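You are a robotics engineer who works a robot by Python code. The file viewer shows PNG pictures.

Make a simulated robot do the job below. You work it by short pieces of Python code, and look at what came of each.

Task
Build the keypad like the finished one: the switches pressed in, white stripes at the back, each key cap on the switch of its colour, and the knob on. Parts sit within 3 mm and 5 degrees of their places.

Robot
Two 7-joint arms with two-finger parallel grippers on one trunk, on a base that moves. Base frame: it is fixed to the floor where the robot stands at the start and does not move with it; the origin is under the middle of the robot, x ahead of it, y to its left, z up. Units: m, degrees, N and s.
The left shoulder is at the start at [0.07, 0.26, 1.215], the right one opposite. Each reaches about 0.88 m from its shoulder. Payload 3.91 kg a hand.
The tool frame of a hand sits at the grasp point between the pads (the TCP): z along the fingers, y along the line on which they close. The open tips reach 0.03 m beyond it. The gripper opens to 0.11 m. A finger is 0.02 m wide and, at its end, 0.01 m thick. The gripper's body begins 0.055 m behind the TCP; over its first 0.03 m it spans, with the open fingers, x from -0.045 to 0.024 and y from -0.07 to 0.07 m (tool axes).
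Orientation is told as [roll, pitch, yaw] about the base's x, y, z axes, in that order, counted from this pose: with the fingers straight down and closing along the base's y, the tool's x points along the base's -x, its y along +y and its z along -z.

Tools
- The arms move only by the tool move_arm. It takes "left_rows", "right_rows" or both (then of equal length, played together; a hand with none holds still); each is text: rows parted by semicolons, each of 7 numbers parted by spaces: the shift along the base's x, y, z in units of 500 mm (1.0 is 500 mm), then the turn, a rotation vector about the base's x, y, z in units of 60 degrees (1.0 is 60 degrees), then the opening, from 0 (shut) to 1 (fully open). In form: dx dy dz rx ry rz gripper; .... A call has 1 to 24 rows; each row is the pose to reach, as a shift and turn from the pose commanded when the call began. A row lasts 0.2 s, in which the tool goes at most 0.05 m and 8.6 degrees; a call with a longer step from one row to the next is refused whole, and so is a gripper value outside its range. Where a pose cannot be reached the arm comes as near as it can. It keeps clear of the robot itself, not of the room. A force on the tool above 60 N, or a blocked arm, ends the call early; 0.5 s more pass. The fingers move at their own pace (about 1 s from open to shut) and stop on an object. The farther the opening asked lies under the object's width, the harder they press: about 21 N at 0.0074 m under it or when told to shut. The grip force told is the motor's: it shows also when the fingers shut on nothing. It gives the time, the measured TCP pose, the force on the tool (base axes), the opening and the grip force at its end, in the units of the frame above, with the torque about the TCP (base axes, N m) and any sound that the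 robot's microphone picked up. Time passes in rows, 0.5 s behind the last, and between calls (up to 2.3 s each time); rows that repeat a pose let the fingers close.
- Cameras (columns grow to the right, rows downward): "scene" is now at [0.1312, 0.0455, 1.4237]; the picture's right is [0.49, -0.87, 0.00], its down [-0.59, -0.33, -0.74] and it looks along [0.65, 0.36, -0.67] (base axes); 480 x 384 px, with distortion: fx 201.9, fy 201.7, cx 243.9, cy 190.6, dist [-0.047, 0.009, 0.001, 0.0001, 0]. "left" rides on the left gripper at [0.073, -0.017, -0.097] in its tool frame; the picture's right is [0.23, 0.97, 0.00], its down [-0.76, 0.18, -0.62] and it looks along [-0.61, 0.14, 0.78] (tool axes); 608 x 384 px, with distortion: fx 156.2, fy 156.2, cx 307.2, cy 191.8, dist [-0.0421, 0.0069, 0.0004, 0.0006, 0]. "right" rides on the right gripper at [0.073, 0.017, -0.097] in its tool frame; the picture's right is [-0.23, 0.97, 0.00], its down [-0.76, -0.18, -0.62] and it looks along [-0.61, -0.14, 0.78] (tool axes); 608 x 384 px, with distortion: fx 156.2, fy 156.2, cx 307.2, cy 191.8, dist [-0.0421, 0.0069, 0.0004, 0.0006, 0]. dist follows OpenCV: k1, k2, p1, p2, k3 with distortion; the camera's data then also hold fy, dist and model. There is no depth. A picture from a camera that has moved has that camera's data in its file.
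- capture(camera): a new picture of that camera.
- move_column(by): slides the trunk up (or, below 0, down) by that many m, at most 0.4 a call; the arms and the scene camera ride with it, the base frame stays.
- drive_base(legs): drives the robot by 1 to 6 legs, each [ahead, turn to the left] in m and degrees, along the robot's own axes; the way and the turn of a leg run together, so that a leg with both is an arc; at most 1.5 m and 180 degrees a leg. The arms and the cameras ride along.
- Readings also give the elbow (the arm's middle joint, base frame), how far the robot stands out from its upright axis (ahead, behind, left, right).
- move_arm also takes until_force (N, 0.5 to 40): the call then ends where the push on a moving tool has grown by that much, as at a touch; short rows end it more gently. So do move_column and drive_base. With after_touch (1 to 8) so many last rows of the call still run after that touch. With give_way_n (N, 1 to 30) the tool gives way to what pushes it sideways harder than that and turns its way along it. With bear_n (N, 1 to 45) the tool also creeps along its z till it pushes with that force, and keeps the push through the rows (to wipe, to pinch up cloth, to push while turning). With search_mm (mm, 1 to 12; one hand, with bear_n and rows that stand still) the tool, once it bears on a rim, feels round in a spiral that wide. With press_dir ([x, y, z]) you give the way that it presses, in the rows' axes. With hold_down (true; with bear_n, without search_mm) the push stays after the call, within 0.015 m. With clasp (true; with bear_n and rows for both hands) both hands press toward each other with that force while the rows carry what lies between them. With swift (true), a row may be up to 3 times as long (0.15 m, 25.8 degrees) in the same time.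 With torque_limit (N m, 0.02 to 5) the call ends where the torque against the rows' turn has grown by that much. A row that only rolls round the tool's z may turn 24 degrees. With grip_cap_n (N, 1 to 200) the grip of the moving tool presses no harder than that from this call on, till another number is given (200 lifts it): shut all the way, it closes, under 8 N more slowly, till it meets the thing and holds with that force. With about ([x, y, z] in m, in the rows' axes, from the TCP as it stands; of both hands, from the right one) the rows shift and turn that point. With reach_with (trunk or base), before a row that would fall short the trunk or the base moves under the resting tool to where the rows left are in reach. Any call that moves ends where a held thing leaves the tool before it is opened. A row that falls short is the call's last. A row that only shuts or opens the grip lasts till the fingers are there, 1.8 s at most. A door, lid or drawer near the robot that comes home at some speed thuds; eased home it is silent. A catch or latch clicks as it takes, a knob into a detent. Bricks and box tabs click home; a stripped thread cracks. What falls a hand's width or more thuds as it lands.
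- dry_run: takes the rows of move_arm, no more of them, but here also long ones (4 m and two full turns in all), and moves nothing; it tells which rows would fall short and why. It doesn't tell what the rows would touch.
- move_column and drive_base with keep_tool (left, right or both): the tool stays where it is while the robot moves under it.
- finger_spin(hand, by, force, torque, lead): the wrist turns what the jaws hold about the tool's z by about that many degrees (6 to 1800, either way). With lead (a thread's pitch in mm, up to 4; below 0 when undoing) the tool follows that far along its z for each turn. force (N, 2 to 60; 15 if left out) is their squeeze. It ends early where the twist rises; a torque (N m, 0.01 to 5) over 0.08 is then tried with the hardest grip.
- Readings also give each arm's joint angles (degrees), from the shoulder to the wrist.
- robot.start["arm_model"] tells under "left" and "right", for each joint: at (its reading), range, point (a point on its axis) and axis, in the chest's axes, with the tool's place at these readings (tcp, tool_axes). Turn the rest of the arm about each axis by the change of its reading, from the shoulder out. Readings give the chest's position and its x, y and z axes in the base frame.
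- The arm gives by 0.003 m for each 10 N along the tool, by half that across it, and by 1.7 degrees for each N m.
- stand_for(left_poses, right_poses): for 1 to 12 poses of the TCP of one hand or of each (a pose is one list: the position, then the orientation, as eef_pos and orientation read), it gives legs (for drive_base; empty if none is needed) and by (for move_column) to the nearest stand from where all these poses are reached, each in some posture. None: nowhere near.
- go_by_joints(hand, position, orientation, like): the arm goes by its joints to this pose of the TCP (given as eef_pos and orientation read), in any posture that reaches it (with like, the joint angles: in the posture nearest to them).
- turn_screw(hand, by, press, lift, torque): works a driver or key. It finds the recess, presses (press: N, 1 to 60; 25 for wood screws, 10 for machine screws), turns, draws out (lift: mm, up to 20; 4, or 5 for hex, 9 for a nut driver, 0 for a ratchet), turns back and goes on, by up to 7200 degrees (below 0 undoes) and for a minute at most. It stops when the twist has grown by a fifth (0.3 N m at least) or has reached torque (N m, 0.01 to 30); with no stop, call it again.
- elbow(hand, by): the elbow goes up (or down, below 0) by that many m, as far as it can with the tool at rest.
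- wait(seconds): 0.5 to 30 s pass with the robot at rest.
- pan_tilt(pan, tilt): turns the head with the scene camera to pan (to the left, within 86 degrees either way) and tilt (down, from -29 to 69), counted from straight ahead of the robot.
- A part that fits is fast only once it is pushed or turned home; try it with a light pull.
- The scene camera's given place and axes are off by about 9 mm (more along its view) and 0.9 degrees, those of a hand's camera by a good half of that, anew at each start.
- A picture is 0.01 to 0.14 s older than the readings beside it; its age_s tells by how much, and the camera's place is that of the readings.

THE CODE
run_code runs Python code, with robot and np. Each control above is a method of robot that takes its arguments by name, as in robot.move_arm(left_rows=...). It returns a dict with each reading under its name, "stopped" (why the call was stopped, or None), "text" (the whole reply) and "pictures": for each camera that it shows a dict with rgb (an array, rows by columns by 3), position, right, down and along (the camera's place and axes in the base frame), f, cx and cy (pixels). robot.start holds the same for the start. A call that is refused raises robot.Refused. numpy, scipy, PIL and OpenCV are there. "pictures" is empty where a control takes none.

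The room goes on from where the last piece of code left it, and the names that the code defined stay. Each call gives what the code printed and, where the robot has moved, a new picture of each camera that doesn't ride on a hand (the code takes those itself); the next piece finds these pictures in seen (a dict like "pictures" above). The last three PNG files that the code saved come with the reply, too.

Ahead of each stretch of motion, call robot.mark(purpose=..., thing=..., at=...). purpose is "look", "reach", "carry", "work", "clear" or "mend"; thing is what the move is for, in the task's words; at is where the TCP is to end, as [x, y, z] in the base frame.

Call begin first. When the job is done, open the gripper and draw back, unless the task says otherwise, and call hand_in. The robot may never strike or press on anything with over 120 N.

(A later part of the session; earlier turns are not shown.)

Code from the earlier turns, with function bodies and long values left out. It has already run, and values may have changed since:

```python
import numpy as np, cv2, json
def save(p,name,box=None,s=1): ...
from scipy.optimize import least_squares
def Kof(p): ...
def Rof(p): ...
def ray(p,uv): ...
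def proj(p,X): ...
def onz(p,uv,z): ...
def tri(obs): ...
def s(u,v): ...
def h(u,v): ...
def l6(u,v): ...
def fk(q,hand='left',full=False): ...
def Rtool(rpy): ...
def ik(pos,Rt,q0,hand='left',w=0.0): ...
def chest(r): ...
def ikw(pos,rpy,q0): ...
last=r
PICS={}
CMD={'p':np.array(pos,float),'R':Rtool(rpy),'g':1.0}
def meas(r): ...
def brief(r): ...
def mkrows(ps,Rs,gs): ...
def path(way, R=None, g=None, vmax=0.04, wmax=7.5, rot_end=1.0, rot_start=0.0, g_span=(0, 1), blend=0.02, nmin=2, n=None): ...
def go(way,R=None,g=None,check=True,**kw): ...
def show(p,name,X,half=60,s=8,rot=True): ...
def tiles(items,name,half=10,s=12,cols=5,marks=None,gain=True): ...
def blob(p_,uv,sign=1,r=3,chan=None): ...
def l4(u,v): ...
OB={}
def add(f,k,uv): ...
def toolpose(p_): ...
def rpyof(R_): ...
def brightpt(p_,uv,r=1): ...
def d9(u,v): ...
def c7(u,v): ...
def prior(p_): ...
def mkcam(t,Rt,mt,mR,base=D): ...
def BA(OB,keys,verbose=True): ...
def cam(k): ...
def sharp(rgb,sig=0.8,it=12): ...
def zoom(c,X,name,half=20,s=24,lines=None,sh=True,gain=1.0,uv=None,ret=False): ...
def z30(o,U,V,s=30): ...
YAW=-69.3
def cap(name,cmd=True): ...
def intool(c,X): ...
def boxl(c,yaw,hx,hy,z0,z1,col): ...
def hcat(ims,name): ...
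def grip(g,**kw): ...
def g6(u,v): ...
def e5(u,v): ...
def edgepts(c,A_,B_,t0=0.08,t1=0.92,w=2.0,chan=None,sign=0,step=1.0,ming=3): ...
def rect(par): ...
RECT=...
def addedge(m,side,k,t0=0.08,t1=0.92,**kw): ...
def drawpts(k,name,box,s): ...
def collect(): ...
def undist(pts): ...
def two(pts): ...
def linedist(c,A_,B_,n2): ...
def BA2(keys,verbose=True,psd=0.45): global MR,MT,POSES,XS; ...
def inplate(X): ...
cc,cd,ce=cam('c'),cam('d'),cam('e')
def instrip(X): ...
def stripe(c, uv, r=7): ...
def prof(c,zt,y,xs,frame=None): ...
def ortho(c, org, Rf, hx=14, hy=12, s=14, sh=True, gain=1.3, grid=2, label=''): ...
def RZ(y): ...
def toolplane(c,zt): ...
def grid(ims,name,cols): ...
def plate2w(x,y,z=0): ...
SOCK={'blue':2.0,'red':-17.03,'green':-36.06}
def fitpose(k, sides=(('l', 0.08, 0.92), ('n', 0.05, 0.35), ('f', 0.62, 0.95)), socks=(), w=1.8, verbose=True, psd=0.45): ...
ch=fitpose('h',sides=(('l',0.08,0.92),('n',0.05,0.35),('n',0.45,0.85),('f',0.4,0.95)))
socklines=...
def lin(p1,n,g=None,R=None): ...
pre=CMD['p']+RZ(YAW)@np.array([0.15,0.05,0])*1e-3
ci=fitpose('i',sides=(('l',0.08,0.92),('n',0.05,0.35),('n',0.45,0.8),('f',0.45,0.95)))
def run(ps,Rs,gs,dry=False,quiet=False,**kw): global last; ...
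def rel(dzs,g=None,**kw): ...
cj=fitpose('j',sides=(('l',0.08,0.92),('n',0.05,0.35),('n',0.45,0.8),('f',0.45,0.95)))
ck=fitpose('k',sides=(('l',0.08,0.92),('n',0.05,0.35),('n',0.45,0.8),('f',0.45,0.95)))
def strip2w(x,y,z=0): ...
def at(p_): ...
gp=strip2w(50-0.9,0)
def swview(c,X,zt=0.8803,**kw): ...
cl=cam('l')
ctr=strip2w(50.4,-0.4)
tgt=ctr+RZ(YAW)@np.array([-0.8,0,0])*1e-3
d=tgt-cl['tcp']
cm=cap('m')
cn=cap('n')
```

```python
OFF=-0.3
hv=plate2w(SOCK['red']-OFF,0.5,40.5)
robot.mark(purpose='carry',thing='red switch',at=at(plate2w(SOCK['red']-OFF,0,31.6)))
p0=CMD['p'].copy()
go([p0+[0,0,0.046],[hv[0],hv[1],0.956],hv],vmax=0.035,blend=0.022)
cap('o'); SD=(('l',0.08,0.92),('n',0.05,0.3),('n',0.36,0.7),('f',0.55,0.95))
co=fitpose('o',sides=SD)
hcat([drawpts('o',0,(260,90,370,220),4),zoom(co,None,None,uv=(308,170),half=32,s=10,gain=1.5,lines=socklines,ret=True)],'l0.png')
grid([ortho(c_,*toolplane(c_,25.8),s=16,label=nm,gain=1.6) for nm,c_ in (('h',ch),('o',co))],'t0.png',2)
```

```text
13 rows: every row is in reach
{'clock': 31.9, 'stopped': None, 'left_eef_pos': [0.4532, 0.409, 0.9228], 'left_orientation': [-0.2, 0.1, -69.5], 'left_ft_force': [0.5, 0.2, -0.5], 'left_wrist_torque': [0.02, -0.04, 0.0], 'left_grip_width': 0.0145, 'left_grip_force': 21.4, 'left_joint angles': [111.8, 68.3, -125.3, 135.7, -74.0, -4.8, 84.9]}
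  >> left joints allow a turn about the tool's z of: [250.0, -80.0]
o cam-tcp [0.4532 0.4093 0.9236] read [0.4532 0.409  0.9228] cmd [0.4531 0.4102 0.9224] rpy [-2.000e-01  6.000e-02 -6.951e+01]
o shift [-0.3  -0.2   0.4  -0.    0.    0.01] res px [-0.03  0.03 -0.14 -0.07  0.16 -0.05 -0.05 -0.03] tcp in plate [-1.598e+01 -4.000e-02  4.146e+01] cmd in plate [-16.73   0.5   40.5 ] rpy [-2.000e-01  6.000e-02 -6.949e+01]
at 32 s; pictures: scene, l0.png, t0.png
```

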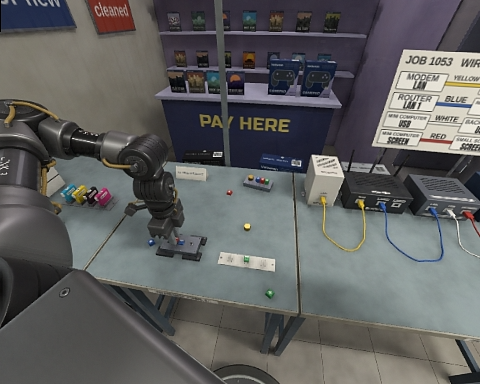

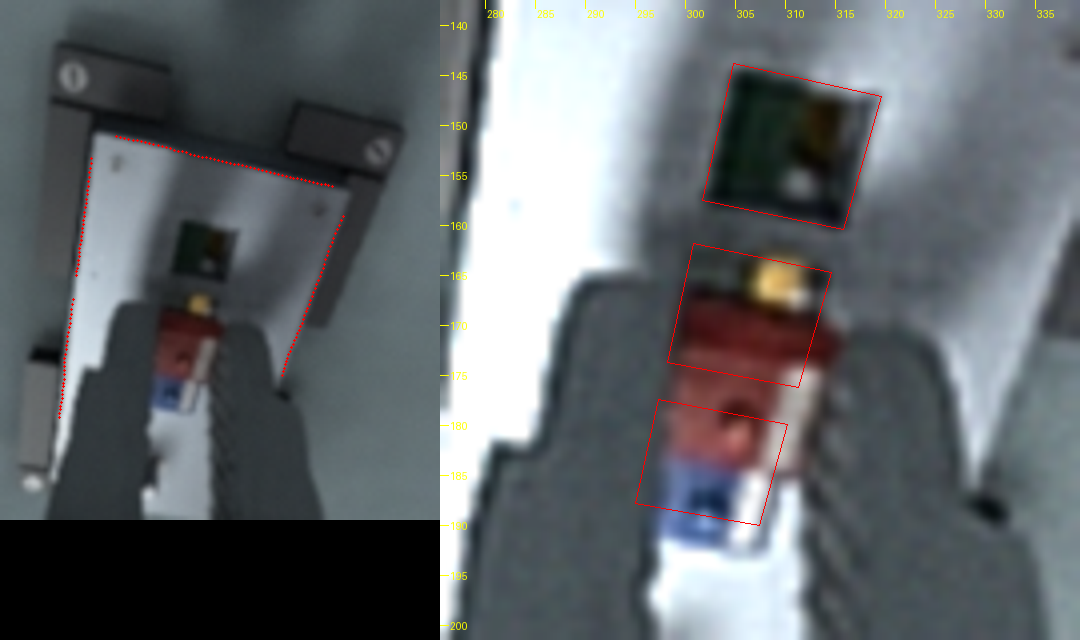

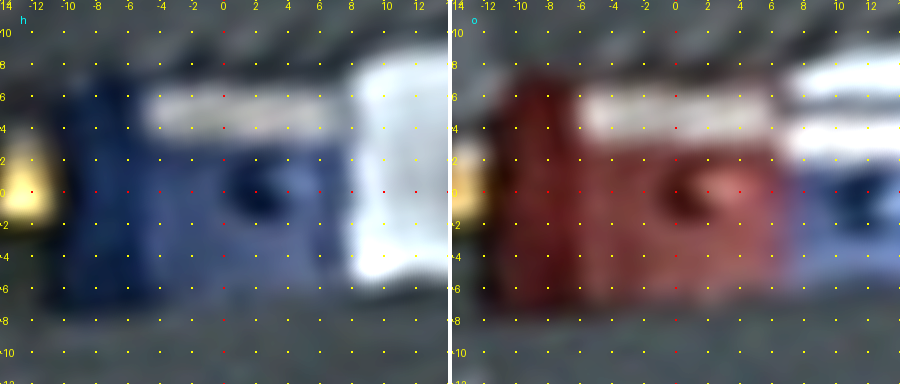

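```python
robot.mark(purpose='work',thing='red switch',at=at(plate2w(SOCK['red']-OFF,0,31.6)))
def insert(dx,dy,depth,n=7,force=6,first=2.0):
    pre=CMD['p']+RZ(YAW)@np.array([dx,dy,0])*1e-3
    zs=np.linspace(first,depth,n)
    ps=[pre+[0,0,-z*1e-3] for z in zs]
    r=run(ps,[CMD['R']]*n,[CMD['g']]*n,until_force=force)
    if r['stopped']: CMD['p']=np.array([pre[0],pre[1],r['left_eef_pos'][2]])
    return r
r=insert(-0.7,0.05,11.3,n=8)
cap('p',cmd=False); cp_=fitpose('p',sides=SD)
grid([ortho(c_,*toolplane(c_,25.8),s=16,label=nm,gain=1.6) for nm,c_ in (('i',ci),('p',cp_))],'t0.png',2)
```

```text
{'clock': 34.3, 'stopped': "stopped in row 8 (left hand): the force on the tool changed by as much as was asked; the commanded pose now lies on the row's line, as far along as the tool got", 'left_eef_pos': [0.4526, 0.4108, 0.9138], 'left_orientation': [-0.1, 0.1, -69.5], 'left_ft_force': [0.1, 0.6, 0.8], 'left_wrist_torque': [0.0, -0.01, -0.01], 'left_grip_width': 0.0145, 'left_grip_force': 20.8, 'left_joint angles': [109.9, 68.3, -125.5, 134.8, -72.9, -6.4, 83.9]}
  >> left joints allow a turn about the tool's z of: [250.0, -80.0]
  >> heard: snap
  >> stopped in row 8 (left hand): the force on the tool changed by as much as was asked; the commanded pose now lies on the row's line, as far along as the tool got
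p cam-tcp [0.4528 0.4114 0.9131] read [0.4526 0.4108 0.9138] cmd [0.4529 0.4109 0.9138] rpy [-1.400e-01  5.000e-02 -6.949e+01]
p shift [ 0.01 -0.67  0.18 -0.    0.    0.  ] res px [ 0.03  0.01 -0.06  0.   -0.05  0.1  -0.02  0.02] tcp in plate [-17.1    0.2   31.79] cmd in plate None rpy [-1.400e-01  5.000e-02 -6.948e+01]
at 34 s; pictures: scene, t0.png
```

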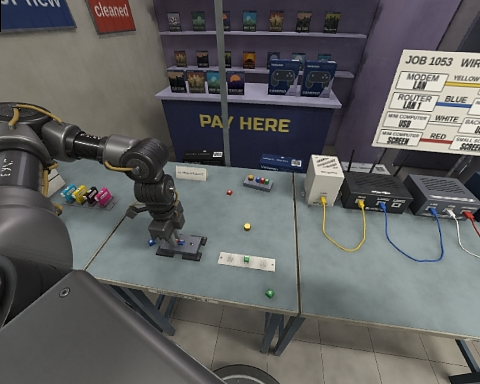

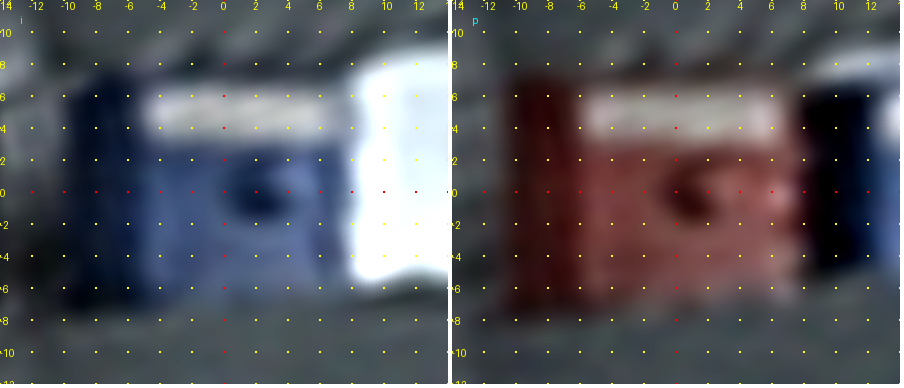

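```python
def presspull(press=3.7,pull=1.2):
    r1=rel([-press*0.45,-press*0.9,-press,-press]); r2=rel([press*0.55,press+pull*0.5,press+pull,press+pull]); return r1,r2
r1,r2=presspull()
assert r2['left_ft_force'][2]<-1.5 and r1['left_ft_force'][2]>5
robot.mark(purpose='clear',thing='red switch',at=at(CMD['p']+[0,0,0.03]))
grip(0.25,quiet=True)
gp=strip2w(0-0.8,0); gp[2]=0.9062
robot.mark(purpose='reach',thing='green switch',at=at(gp))
go([CMD['p']+[0,0,0.034],[gp[0],gp[1],0.948],[gp[0],gp[1],0.921]],vmax=0.035,blend=0.02)
cq=cap('q')
hcat([swview(cq,strip2w(0,0),s=20,label='green'),zoom(cq,strip2w(0,0,15),None,half=40,s=7,ret=True)],'t0.png')
```

```text
{'clock': 35.1, 'stopped': None, 'left_eef_pos': [0.4525, 0.4108, 0.9136], 'left_orientation': [0.0, 0.0, -69.5], 'left_ft_force': [0.0, -0.1, 11.4], 'left_wrist_torque': [0.0, -0.01, 0.01], 'left_grip_width': 0.0145, 'left_grip_force': 20.9, 'left_joint angles': [109.7, 68.4, -125.4, 134.7, -72.8, -6.7, 83.6]}
  >> left joints allow a turn about the tool's z of: [250.0, -80.0]
{'clock': 36.1, 'stopped': None, 'left_eef_pos': [0.4521, 0.4107, 0.9136], 'left_orientation': [-0.2, 0.1, -69.4], 'left_ft_force': [0.4, 0.5, -3.2], 'left_wrist_torque': [0.02, -0.06, 0.04], 'left_grip_width': 0.0145, 'left_grip_force': 20.9, 'left_joint angles': [109.8, 68.3, -125.3, 135.0, -73.0, -6.5, 84.1]}
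  >> left joints allow a turn about the tool's z of: [250.0, -80.0]
11 rows: every row is in reach
{'clock': 39.3, 'stopped': None, 'left_eef_pos': [0.5117, 0.1922, 0.9207], 'left_orientation': [-0.2, 0.1, -69.5], 'left_ft_force': [0.7, -0.1, -0.6], 'left_wrist_torque': [-0.01, 0.0, 0.02], 'left_grip_width': 0.0278, 'left_grip_force': 0.0, 'left_joint angles': [103.2, 26.8, -116.2, 129.1, -67.0, -2.9, 119.7]}
  >> left joints allow a turn about the tool's z of: [290.0, -50.0]
q cam-tcp [0.5144 0.1913 0.9194] read [0.5117 0.1922 0.9207] cmd [0.5136 0.1919 0.921 ] rpy [ -0.22   0.1  -69.44]
at 39 s; pictures: scene, t0.png
```

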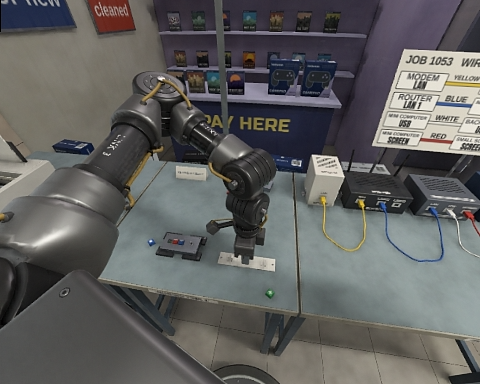

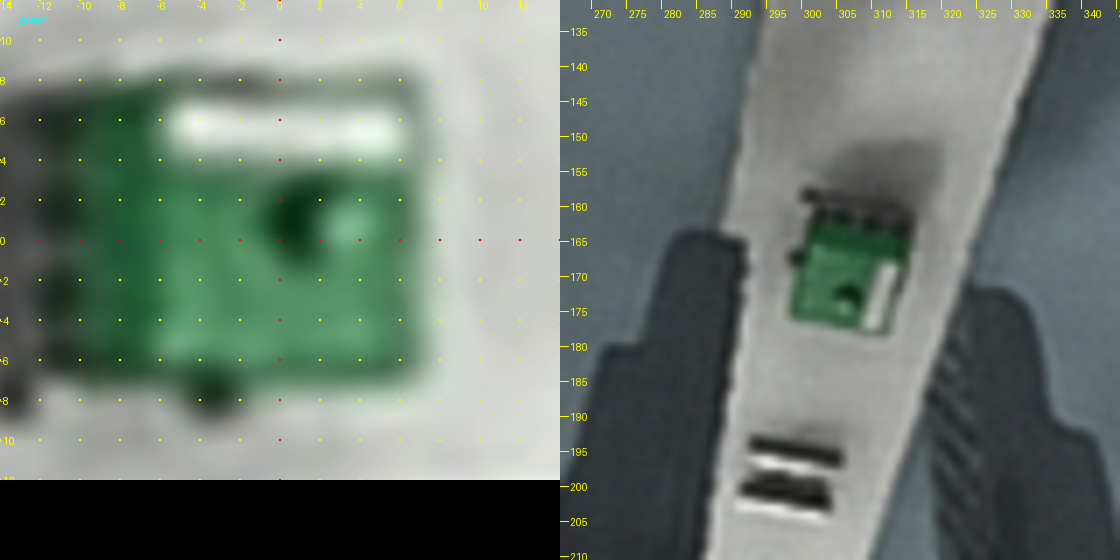

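```python
ctr=strip2w(0.2,0.5); tgt=ctr+RZ(YAW)@np.array([-1.1,0,0])*1e-3; tgt[2]=0.9060
d=tgt-cq['tcp']; print(d.round(4))
go([CMD['p']+d],vmax=0.008,check=False,quiet=True)
r=grip(0.0)
cr=cap('r')
assert 0.013<r['left_grip_width']<0.016
OFF=0.5
hv=plate2w(SOCK['green']-OFF-0.4,0.5,40.2)
robot.mark(purpose='carry',thing='green switch',at=at(plate2w(SOCK['green']-OFF,0,31.6)))
p0=CMD['p'].copy()
go([p0+[0,0,0.046],[hv[0],hv[1],0.956],hv],vmax=0.035,blend=0.022)
cap('s'); SD3=(('l',0.08,0.92),('n',0.03,0.3),('n',0.36,0.6),('f',0.72,0.97))
cs=fitpose('s',sides=SD3)
hcat([drawpts('s',0,(260,110,370,240),4),zoom(cs,None,None,uv=(308,175),half=32,s=10,gain=1.5,lines=socklines,ret=True)],'l0.png')
grid([ortho(c_,*toolplane(c_,25.8),s=16,label=nm,gain=1.6) for nm,c_ in (('h',ch),('o',co),('r',cr),('s',cs))],'t0.png',2)
```

```text
[ 0.0008  0.0004 -0.0144]
{'clock': 40.9, 'stopped': None, 'left_eef_pos': [0.5151, 0.1917, 0.9062], 'left_orientation': [-0.2, 0.1, -69.5], 'left_ft_force': [-0.1, -0.9, -0.1], 'left_wrist_torque': [-0.01, -0.02, 0.01], 'left_grip_width': 0.0143, 'left_grip_force': 20.9, 'left_joint angles': [101.3, 26.8, -116.8, 128.0, -66.7, -4.8, 118.5]}
  >> left joints allow a turn about the tool's z of: [290.0, -50.0]
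r cam-tcp [0.5136 0.1928 0.9057] read [0.5151 0.1917 0.9062] cmd [0.5144 0.1922 0.9066] rpy [-1.400e-01  6.000e-02 -6.952e+01]
12 rows: every row is in reach
{'clock': 43.8, 'stopped': None, 'left_eef_pos': [0.4455, 0.4311, 0.9211], 'left_orientation': [-0.2, 0.1, -69.5], 'left_ft_force': [-0.2, 0.0, 0.7], 'left_wrist_torque': [-0.01, -0.04, -0.02], 'left_grip_width': 0.0143, 'left_grip_force': 21.2, 'left_joint angles': [113.8, 72.5, -126.7, 134.7, -75.3, -4.5, 80.0]}
  >> left joints allow a turn about the tool's z of: [250.0, -90.0]
s cam-tcp [0.4447 0.4311 0.9205] read [0.4455 0.4311 0.9211] cmd [0.446  0.4291 0.9221] rpy [-1.400e-01  6.000e-02 -6.947e+01]
s shift [ 0.38 -0.09 -0.79  0.   -0.    0.02] res px [-0.01  0.03  0.02 -0.03  0.11  0.15  0.14  0.06] tcp in plate [-38.19   0.73  38.59] cmd in plate [-36.96   0.5   40.2 ] rpy [-1.400e-01  6.000e-02 -6.945e+01]
at 44 s; pictures: scene, l0.png, t0.png
```

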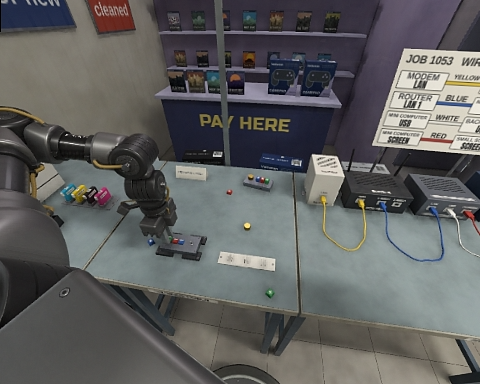

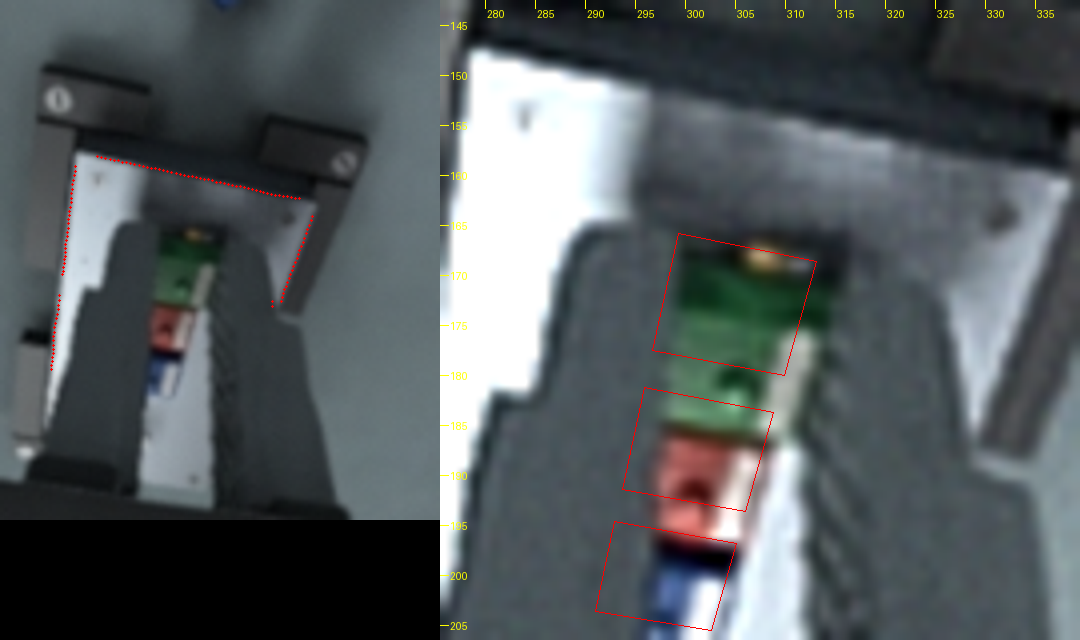

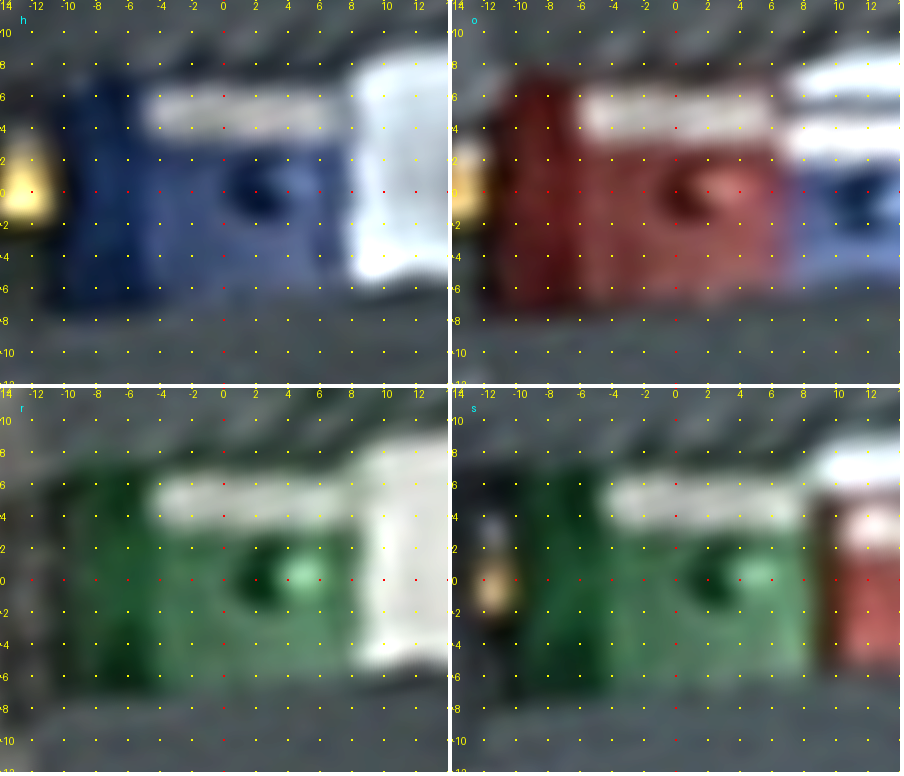

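```python
robot.mark(purpose='work',thing='green switch',at=at(plate2w(SOCK['green']-1.4,0,31.4)))
r=insert(0.7,-0.6,9.0,n=7,first=0.6)
cap('t',cmd=False); ct=fitpose('t',sides=SD3)
grid([ortho(c_,*toolplane(c_,25.8),s=16,label=nm,gain=1.6) for nm,c_ in (('i',ci),('t',ct))],'t0.png',2)
```

```text
{'clock': 46.1, 'stopped': "stopped in row 7 (left hand): the force on the tool changed by as much as was asked; the commanded pose now lies on the row's line, as far along as the tool got", 'left_eef_pos': [0.446, 0.4287, 0.9134], 'left_orientation': [-0.2, 0.1, -69.3], 'left_ft_force': [-0.5, 0.1, -0.1], 'left_wrist_torque': [0.05, 0.0, 0.03], 'left_grip_width': 0.0143, 'left_grip_force': 21.8, 'left_joint angles': [112.1, 72.1, -126.9, 134.3, -74.2, -5.8, 79.9]}
  >> left joints allow a turn about the tool's z of: [250.0, -90.0]
  >> heard: snap
  >> stopped in row 7 (left hand): the force on the tool changed by as much as was asked; the commanded pose now lies on the row's line, as far along as the tool got
t cam-tcp [0.445  0.4287 0.9135] read [0.446  0.4287 0.9134] cmd [0.4457 0.4282 0.9134] rpy [-1.900e-01  6.000e-02 -6.939e+01]
t shift [ 0.03  0.66 -0.17  0.01 -0.   -0.01] res px [ 0.01 -0.07  0.06 -0.11 -0.02  0.07  0.03 -0.05] tcp in plate [-37.36   0.15  31.43] cmd in plate None rpy [-1.90e-01  6.00e-02 -6.94e+01]
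at 46 s; pictures: scene, t0.png
```

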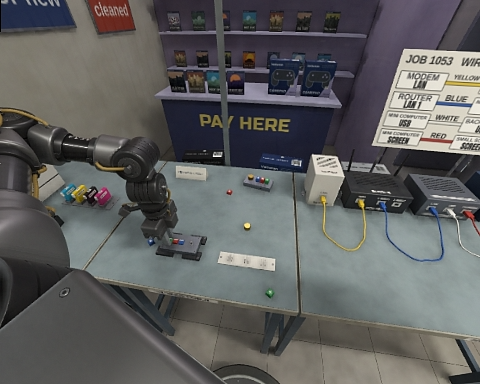

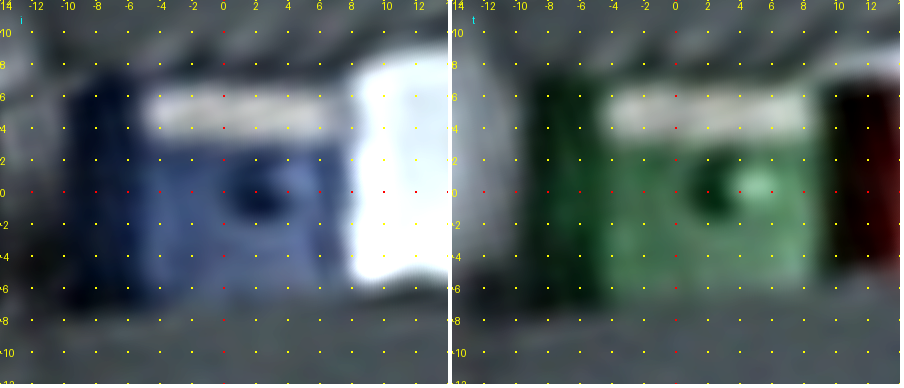

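```python
r1,r2=presspull()
save(PICS['s'],'l0.png',None,2)
ims=[]
for k in ('s','t','o','L1'):
    c_=cam(k); ims.append(ortho(c_,[0.4181,0.4898,0.872],RZ(YAW),hx=20,hy=18,s=12,label=k,grid=4))
grid(ims,'t0.png',2)
cb=cam('b')
ortho(cb,[0.851,0.301,0.902],RZ(-84),hx=65,hy=32,s=10,grid=5,sh=False).save('t1.png')
```

```text
{'clock': 46.9, 'stopped': None, 'left_eef_pos': [0.446, 0.4285, 0.9134], 'left_orientation': [0.0, 0.3, -69.5], 'left_ft_force': [-2.0, 3.6, 11.8], 'left_wrist_torque': [0.06, 0.04, 0.06], 'left_grip_width': 0.0143, 'left_grip_force': 21.2, 'left_joint angles': [111.9, 71.8, -126.8, 134.2, -74.2, -6.1, 80.0]}
  >> left joints allow a turn about the tool's z of: [250.0, -90.0]
{'clock': 47.8, 'stopped': None, 'left_eef_pos': [0.446, 0.4286, 0.9134], 'left_orientation': [-0.2, 0.1, -69.4], 'left_ft_force': [1.7, 0.8, -3.0], 'left_wrist_torque': [0.1, 0.0, 0.03], 'left_grip_width': 0.0143, 'left_grip_force': 20.9, 'left_joint angles': [112.0, 72.1, -126.6, 134.6, -74.4, -6.0, 80.2]}
  >> left joints allow a turn about the tool's z of: [250.0, -90.0]
at 48 s; pictures: scene, l0.png, t0.png, t1.png
```

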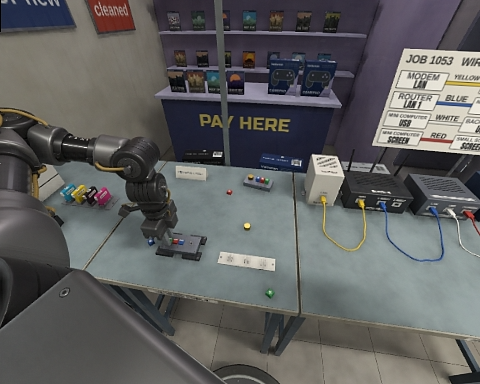

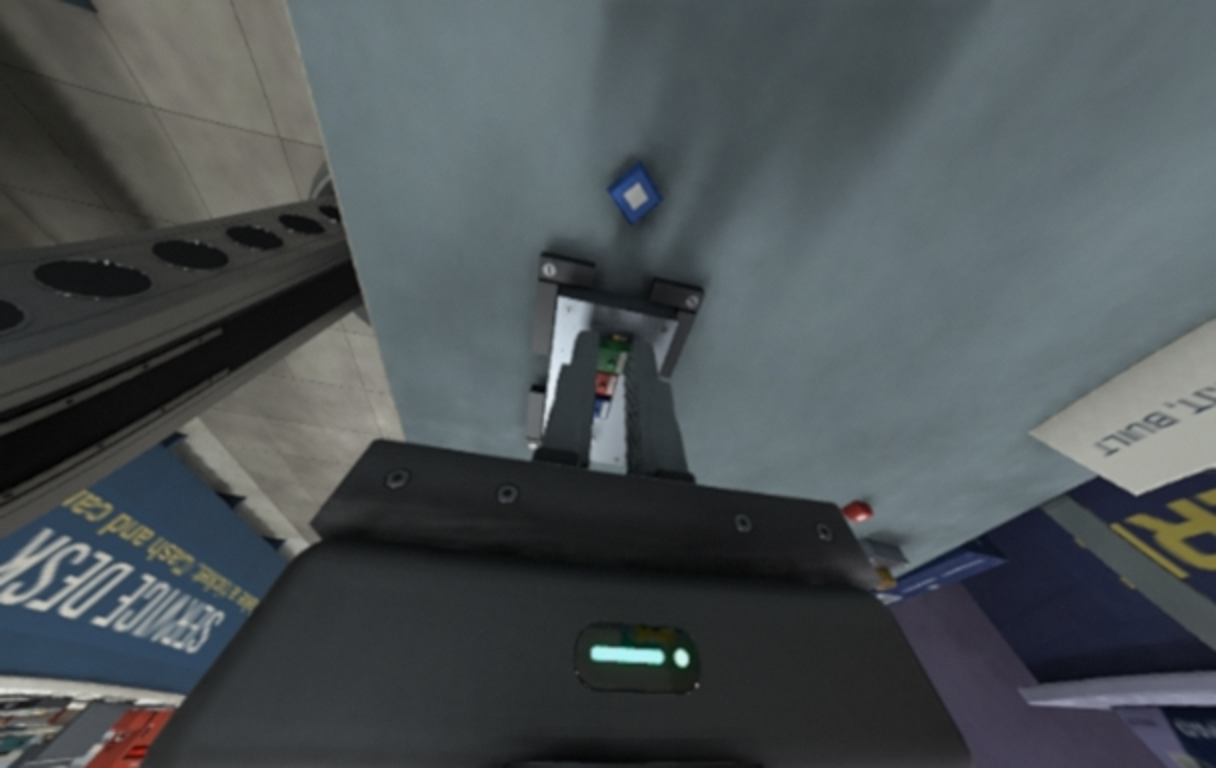

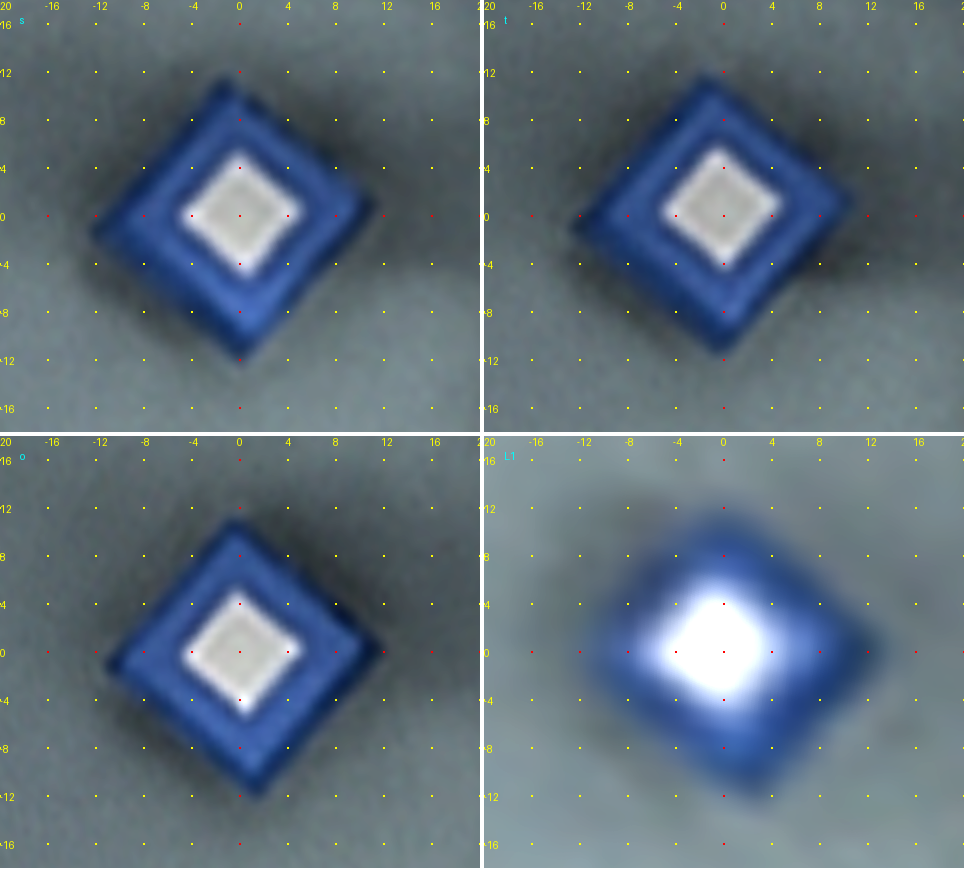

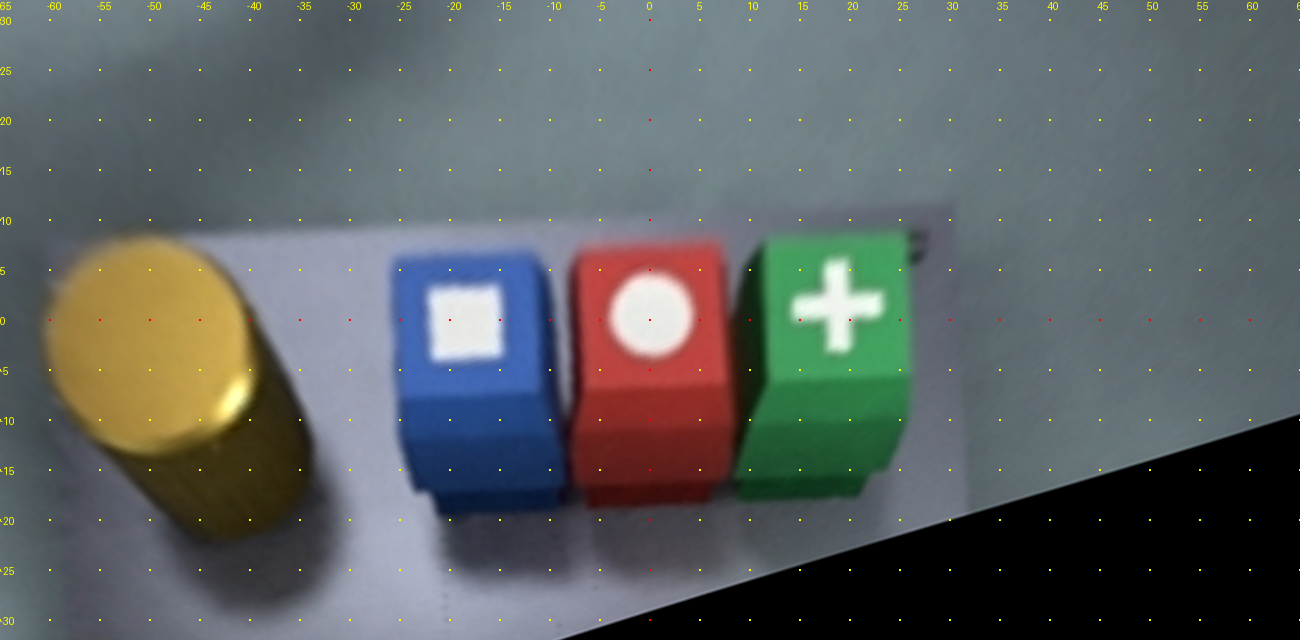

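```python
print(cb['position'])
Rf=RZ(-84); org=np.array([0.851,0.301,0.902])
def bpx(U,V): return proj(cb,org+Rf@np.array([U/10-65,32-V/10,0])*1e-3)[0]
# (cap index, sx, sy, level, U, V): level 0 top, 1 break, 2 skirt bottom, 3 housing foot
cp=[(-1,-1,1,0,392,257),(-1,1,1,0,537,250),(-1,-1,-1,0,396,399),(-1,1,-1,0,543,393),(-1,-1,-1,1,400,441),(-1,1,-1,1,562,434),(-1,-1,-1,2,415,491),(-1,1,-1,2,565,486),
(0,-1,1,0,580,248),(0,1,1,0,722,241),(0,-1,-1,0,584,391),(0,1,-1,0,728,385),(0,-1,-1,1,572,432),(0,1,-1,1,736,426),(0,-1,-1,2,574,486),(0,1,-1,2,729,478),
(1,-1,1,0,765,238),(1,1,1,0,907,231),(1,-1,-1,0,769,382),(1,1,-1,0,912,376),(1,-1,-1,1,744,426),(1,1,-1,1,905,418),(1,-1,-1,2,736,478),(1,1,-1,2,888,471),
(-1,-1,-1,3,438,516),(0,-1,-1,3,588,508),(0,1,-1,3,711,503),(1,-1,-1,3,739,501),(1,1,-1,3,861,496)]
def fr(x):
    c0=np.array(x[:3]); Rz=RZ(x[3]); hw=[x[4],x[5],x[6],x[7]]; dz=[0,x[8],x[9],x[10]]
    e=[proj(cb,c0+Rz@np.array([i*19.03+sx*hw[l],sy*hw[l],-dz[l]])*1e-3)[0]-bpx(U,V) for i,sx,sy,l,U,V in cp]
    return np.concatenate(e)
r=least_squares(fr,[0.851,0.301,0.901,-82,7.2,8.6,8.6,7.3,3.5,10,18],x_scale=[1e-3]*3+[1]*8); print(r.x.round(4),np.abs(r.fun).max(),r.fun.std())
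FIN=r.x
# plate corners of the finished one
for nm,U,V in (('far right',958,202),('far edge',300,231),('right edge',967,480),('left edge',55,450)):
    for z in (0.880,0.882):
        X=onz(cb,bpx(U,V),z); print(nm,z,(RZ(FIN[3]).T@(X-FIN[:3])*1000).round(1))
for z in (0.896,0.898,0.900):
    print(z,[(RZ(FIN[3]).T@(onz(cb,bpx(U,V),z)-FIN[:3])*1000).round(1) for U,V in ((44,335),(258,360),(150,236),(150,455))])
# blue cap on the table
for k in ('g','h','o','p','s','t'):
    c_=cam(k); uv=proj(c_,[0.4181,0.4898,0.872])[0]
    if uv[1]>12: add('bcap',k,blob(PICS[k],uv,1,8,'min'))
X,e=tri([(cam(k),uv) for k,uv in OB['bcap'].items()]); print(X.round(4),e,list(OB['bcap']))
```

```text
[0.78378312 0.29735964 0.97726335]
[  0.8535   0.3009   0.8997 -81.4114   7.4118   8.7092   9.0795   7.8516
   4.0447  11.8256  18.1452] 1.2341425378166946 0.34131935747255987
far right 0.88 [ 41.8  30.5 -19.7]
far right 0.882 [ 40.8  28.5 -17.7]
far edge 0.88 [-43.3  30.6 -19.7]
far edge 0.882 [-42.5  28.6 -17.7]
right edge 0.88 [ 41.4  -5.4 -19.7]
right edge 0.882 [ 40.4  -6.7 -17.7]
left edge 0.88 [-76.2   3.8 -19.7]
left edge 0.882 [-74.8   2.3 -17.7]
0.896 [array([-65.4,   4.2,  -3.7]), array([-42.5,   0.4,  -3.7]), array([-53.5,  14.3,  -3.7]), array([-54.6,  -9.3,  -3.7])]
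0.898 [array([-64. ,   2.4,  -1.7]), array([-41.6,  -1.3,  -1.7]), array([-52.4,  12.3,  -1.7]), array([-53.4, -10.8,  -1.7])]
0.9 [array([-62.5,   0.6,   0.3]), array([-40.7,  -3. ,   0.3]), array([-51.2,  10.2,   0.3]), array([-52.2, -12.2,   0.3])]
[0.4181 0.4899 0.874 ] [array([ 0. , -0.2]), array([-0.1, -0.1]), array([ 0.1, -0.5]), array([ 0.1, -0.5]), array([ 0.6, -0.1]), array([ 0.4, -0. ]), array([0.3, 0.3]), array([-0.7,  0.5])] ['L0', 'L1', 'g', 'h', 'o', 'p', 's', 't']
at 48 s; pictures: none, as the robot has not moved
```

```python
robot.mark(purpose='clear',thing='green switch',at=at(CMD['p']+[0,0,0.018]))
grip(0.29,quiet=True)
ZT=0.862
bc=np.array([0.4181,0.4899,0.874]); ybc=-109.8
gp=bc+RZ(ybc)@np.array([-1.0,0,0])*1e-3; gp[2]=0.894
robot.mark(purpose='reach',thing='blue key cap',at=at(gp))
go([CMD['p']+[0,0,0.022],[gp[0],gp[1],0.932],[gp[0],gp[1],0.912]],Rtool([0,0,ybc]),vmax=0.025,blend=0.012,rot_start=0.2,rot_end=0.9)
cu=cap('u')
hcat([ortho(cu,bc,RZ(ybc),hx=18,hy=15,s=18,label='blue cap'),zoom(cu,bc,None,half=45,s=6,ret=True)],'t0.png')
```

```text
8 rows: every row is in reach
{'clock': 50.7, 'stopped': None, 'left_eef_pos': [0.4192, 0.4909, 0.9132], 'left_orientation': [0.0, 0.2, -109.7], 'left_ft_force': [0.5, 0.0, 0.5], 'left_wrist_torque': [0.05, -0.01, -0.02], 'left_grip_width': 0.0316, 'left_grip_force': 0.0, 'left_joint angles': [114.0, 85.3, -124.1, 130.6, -81.2, -5.3, 24.6]}
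  >> left joints allow a turn about the tool's z of: [190.0, -140.0]
u cam-tcp [0.4183 0.4913 0.9132] read [0.4192 0.4909 0.9132] cmd [0.4184 0.4908 0.912 ] rpy [-5.0000e-02  2.2000e-01 -1.0974e+02]
at 51 s; pictures: scene, t0.png
```

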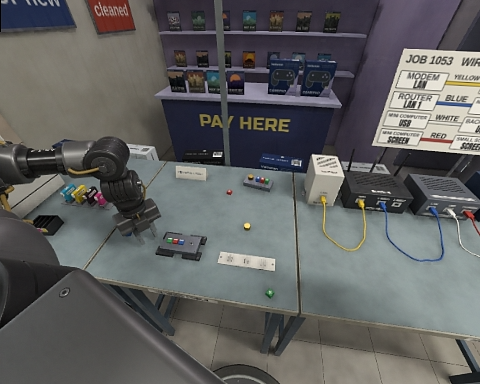

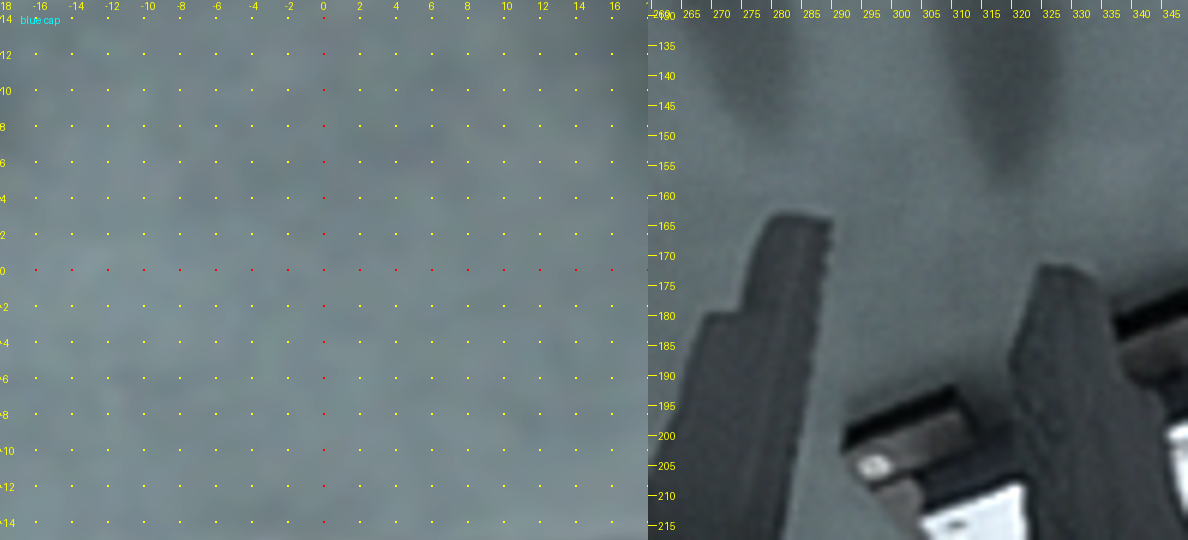

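```python
save(PICS['u'],'l0.png',None,2)
S2=robot.capture(camera='scene')['pictures']['scene']
save(S2,'s0.png',(60,160,300,320),5)
print(last['text'])
```

```text
clock: 50.7
left_eef_pos: [0.4192, 0.4909, 0.9132]
left_orientation: [0.0, 0.2, -109.7]
left_ft_force: [0.5, 0.0, 0.5]
left_wrist_torque: [0.05, -0.01, -0.02]
left_grip_width: 0.0316
left_grip_force: 0.0
left_joint angles: [114.0, 85.3, -124.1, 130.6, -81.2, -5.3, 24.6]
left_elbow: [0.2401, 0.6332, 1.2208]
right_eef_pos: [0.5624, -0.367, 1.174]
right_orientation: [0.0, 0.1, 0.1]
right_ft_force: [0.4, -0.2, -0.3]
right_wrist_torque: [0.03, -0.04, 0.01]
right_grip_width: 0.1099
right_grip_force: 0.0
right_joint angles: [143.8, 45.3, -125.4, 111.1, -83.8, 35.1, 146.1]
right_elbow: [0.3653, -0.5125, 1.432]
left joints allow a turn about the tool's z of: [190.0, -140.0]
trunk travel left (down, up): [-0.722, 0.218]
robot x, y, heading: [0.1128, -0.0016, -0.1]
stands out: [0.504, 0.284, 0.708, 0.592]
chest position: [0.1119, -0.0, 1.2115]
chest axes: [[1.0, -0.0001, 0.0], [0.0001, 1.0, -0.0001], [0.0, 0.0001, 1.0]]
head pan, tilt: [29.3, 42.3]
at 51 s; pictures: l0.png, s0.png
```

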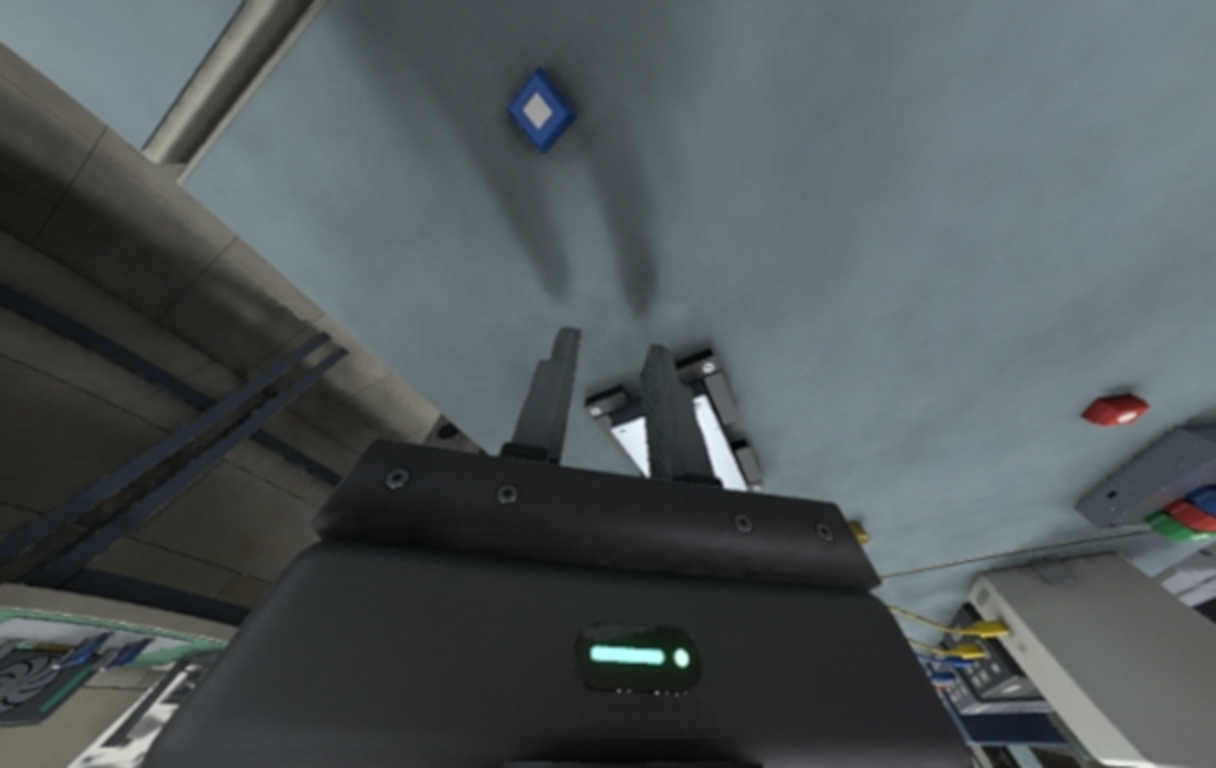

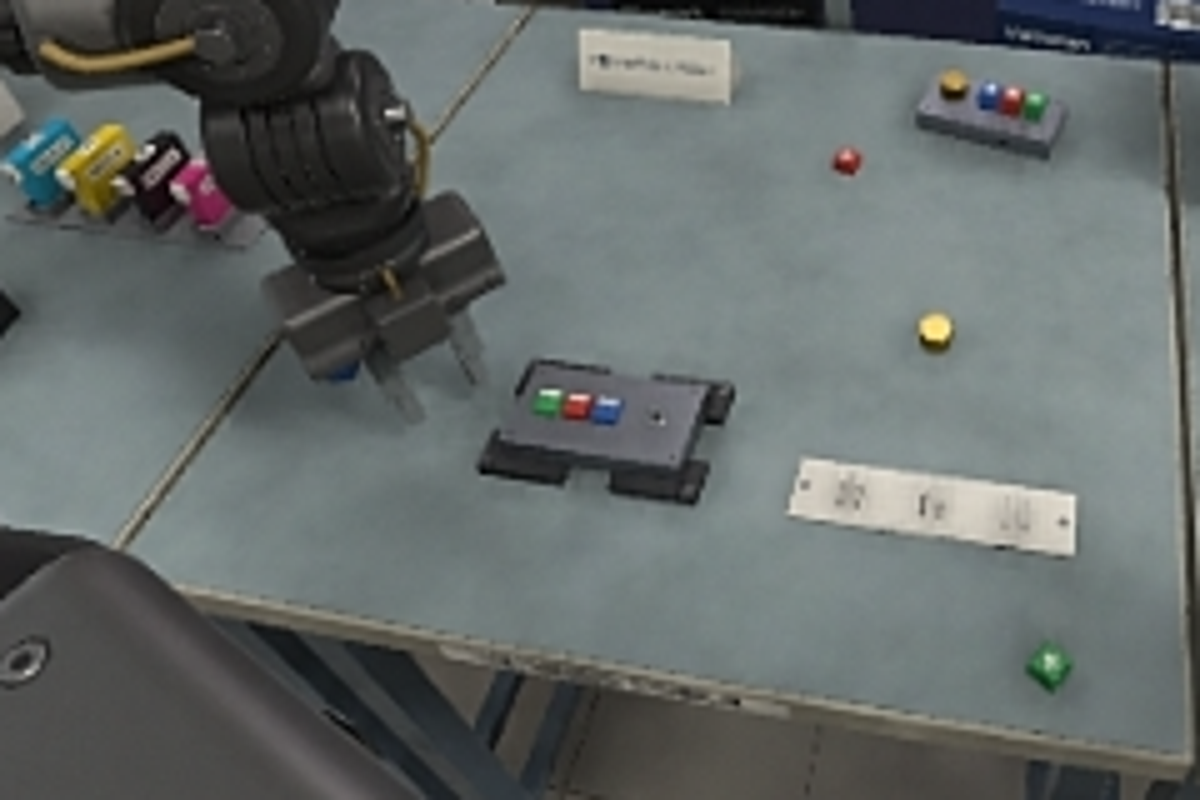

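```python
uv=blob(PICS['u'],h(538,110),1,11,'min'); bc=onz(cu,uv,0.874); print(uv,bc.round(4),'moved',(bc-[0.4181,0.4899,0.874]).round(4))
ortho(cu,bc,RZ(YAW),hx=18,hy=16,s=22,label='blue cap').save('t0.png')
def capyaw(c,ctr,col,guess,zt=None):
    # yaw and centre from the outline of the top face or the square mark
    pass
cp,cR=chest(last)
for y in (-155,-110,-65,-20):
    q,e,mg=ikw([bc[0],bc[1],0.894],[0,0,y],last['left_joint angles']); print(y,q.round(0),round(e,3),round(mg))
```

```text
[268.31349156  55.05437564] [0.4049 0.5853 0.874 ] moved [-0.0132  0.0954  0.    ]
-155 [ 51.  95. -66. 114. -75.  -3. -45.] 0.0 9
-110 [ 53.  95. -68. 114. -75.  -3.  -0.] 0.001 9
-65 [ 46.  95. -62. 114. -74.  -3.  45.] 0.001 10
-20 [ 44.  95. -60. 115. -74.  -3.  90.] 0.004 10
at 51 s; pictures: t0.png
```

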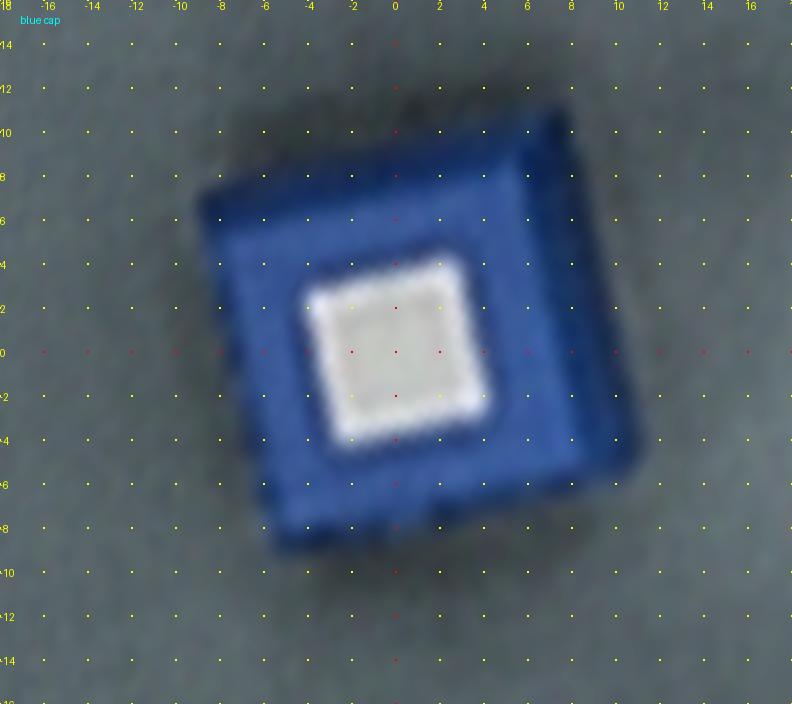

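```python
ybc=YAW+13.0
gp=bc+RZ(ybc)@np.array([-1.0,0,0])*1e-3; gp[2]=0.894
robot.mark(purpose='mend',thing='blue key cap, which has shifted',at=at(gp))
mid=(CMD['p']+gp)/2; mid[2]=0.93
go([mid,[gp[0],gp[1],0.925],[gp[0],gp[1],0.914]],Rtool([0,0,ybc]),vmax=0.022,blend=0.02,rot_end=0.9)
cv=cap('v')
hcat([ortho(cv,bc,RZ(ybc),hx=18,hy=15,s=18,label='blue cap'),zoom(cv,bc,None,half=45,s=6,ret=True)],'t0.png')
```

```text
8 rows: left hand would fall short: row 3, 4, 5, 6, 7, 8 (row 3: joint 3, 5 at its end (1 is at the shoulder); short by 0.011 m and 5.0 degrees; another posture of the arm reaches the last pose; with reach_with the robot looks for a place from which the rows are in reach)
Traceback (most recent call last):
  File "code41", line 6, in <module>
    go([mid,[gp[0],gp[1],0.925],[gp[0],gp[1],0.914]],Rtool([0,0,ybc]),vmax=0.022,blend=0.02,rot_end=0.9)
    ~~^^^^^^^^^^^^^^^^^^^^^^^^^^^^^^^^^^^^^^^^^^^^^^^^^^^^^^^^^^^^^^^^^^^^^^^^^^^^^^^^^^^^^^^^^^^^^^^^^^
  File "code8", line 58, in go
    if 'every row is in reach' not in t: raise RuntimeError('reach')
                                         ^^^^^^^^^^^^^^^^^^^^^^^^^^^
RuntimeError: reach
at 51 s; pictures: scene
```

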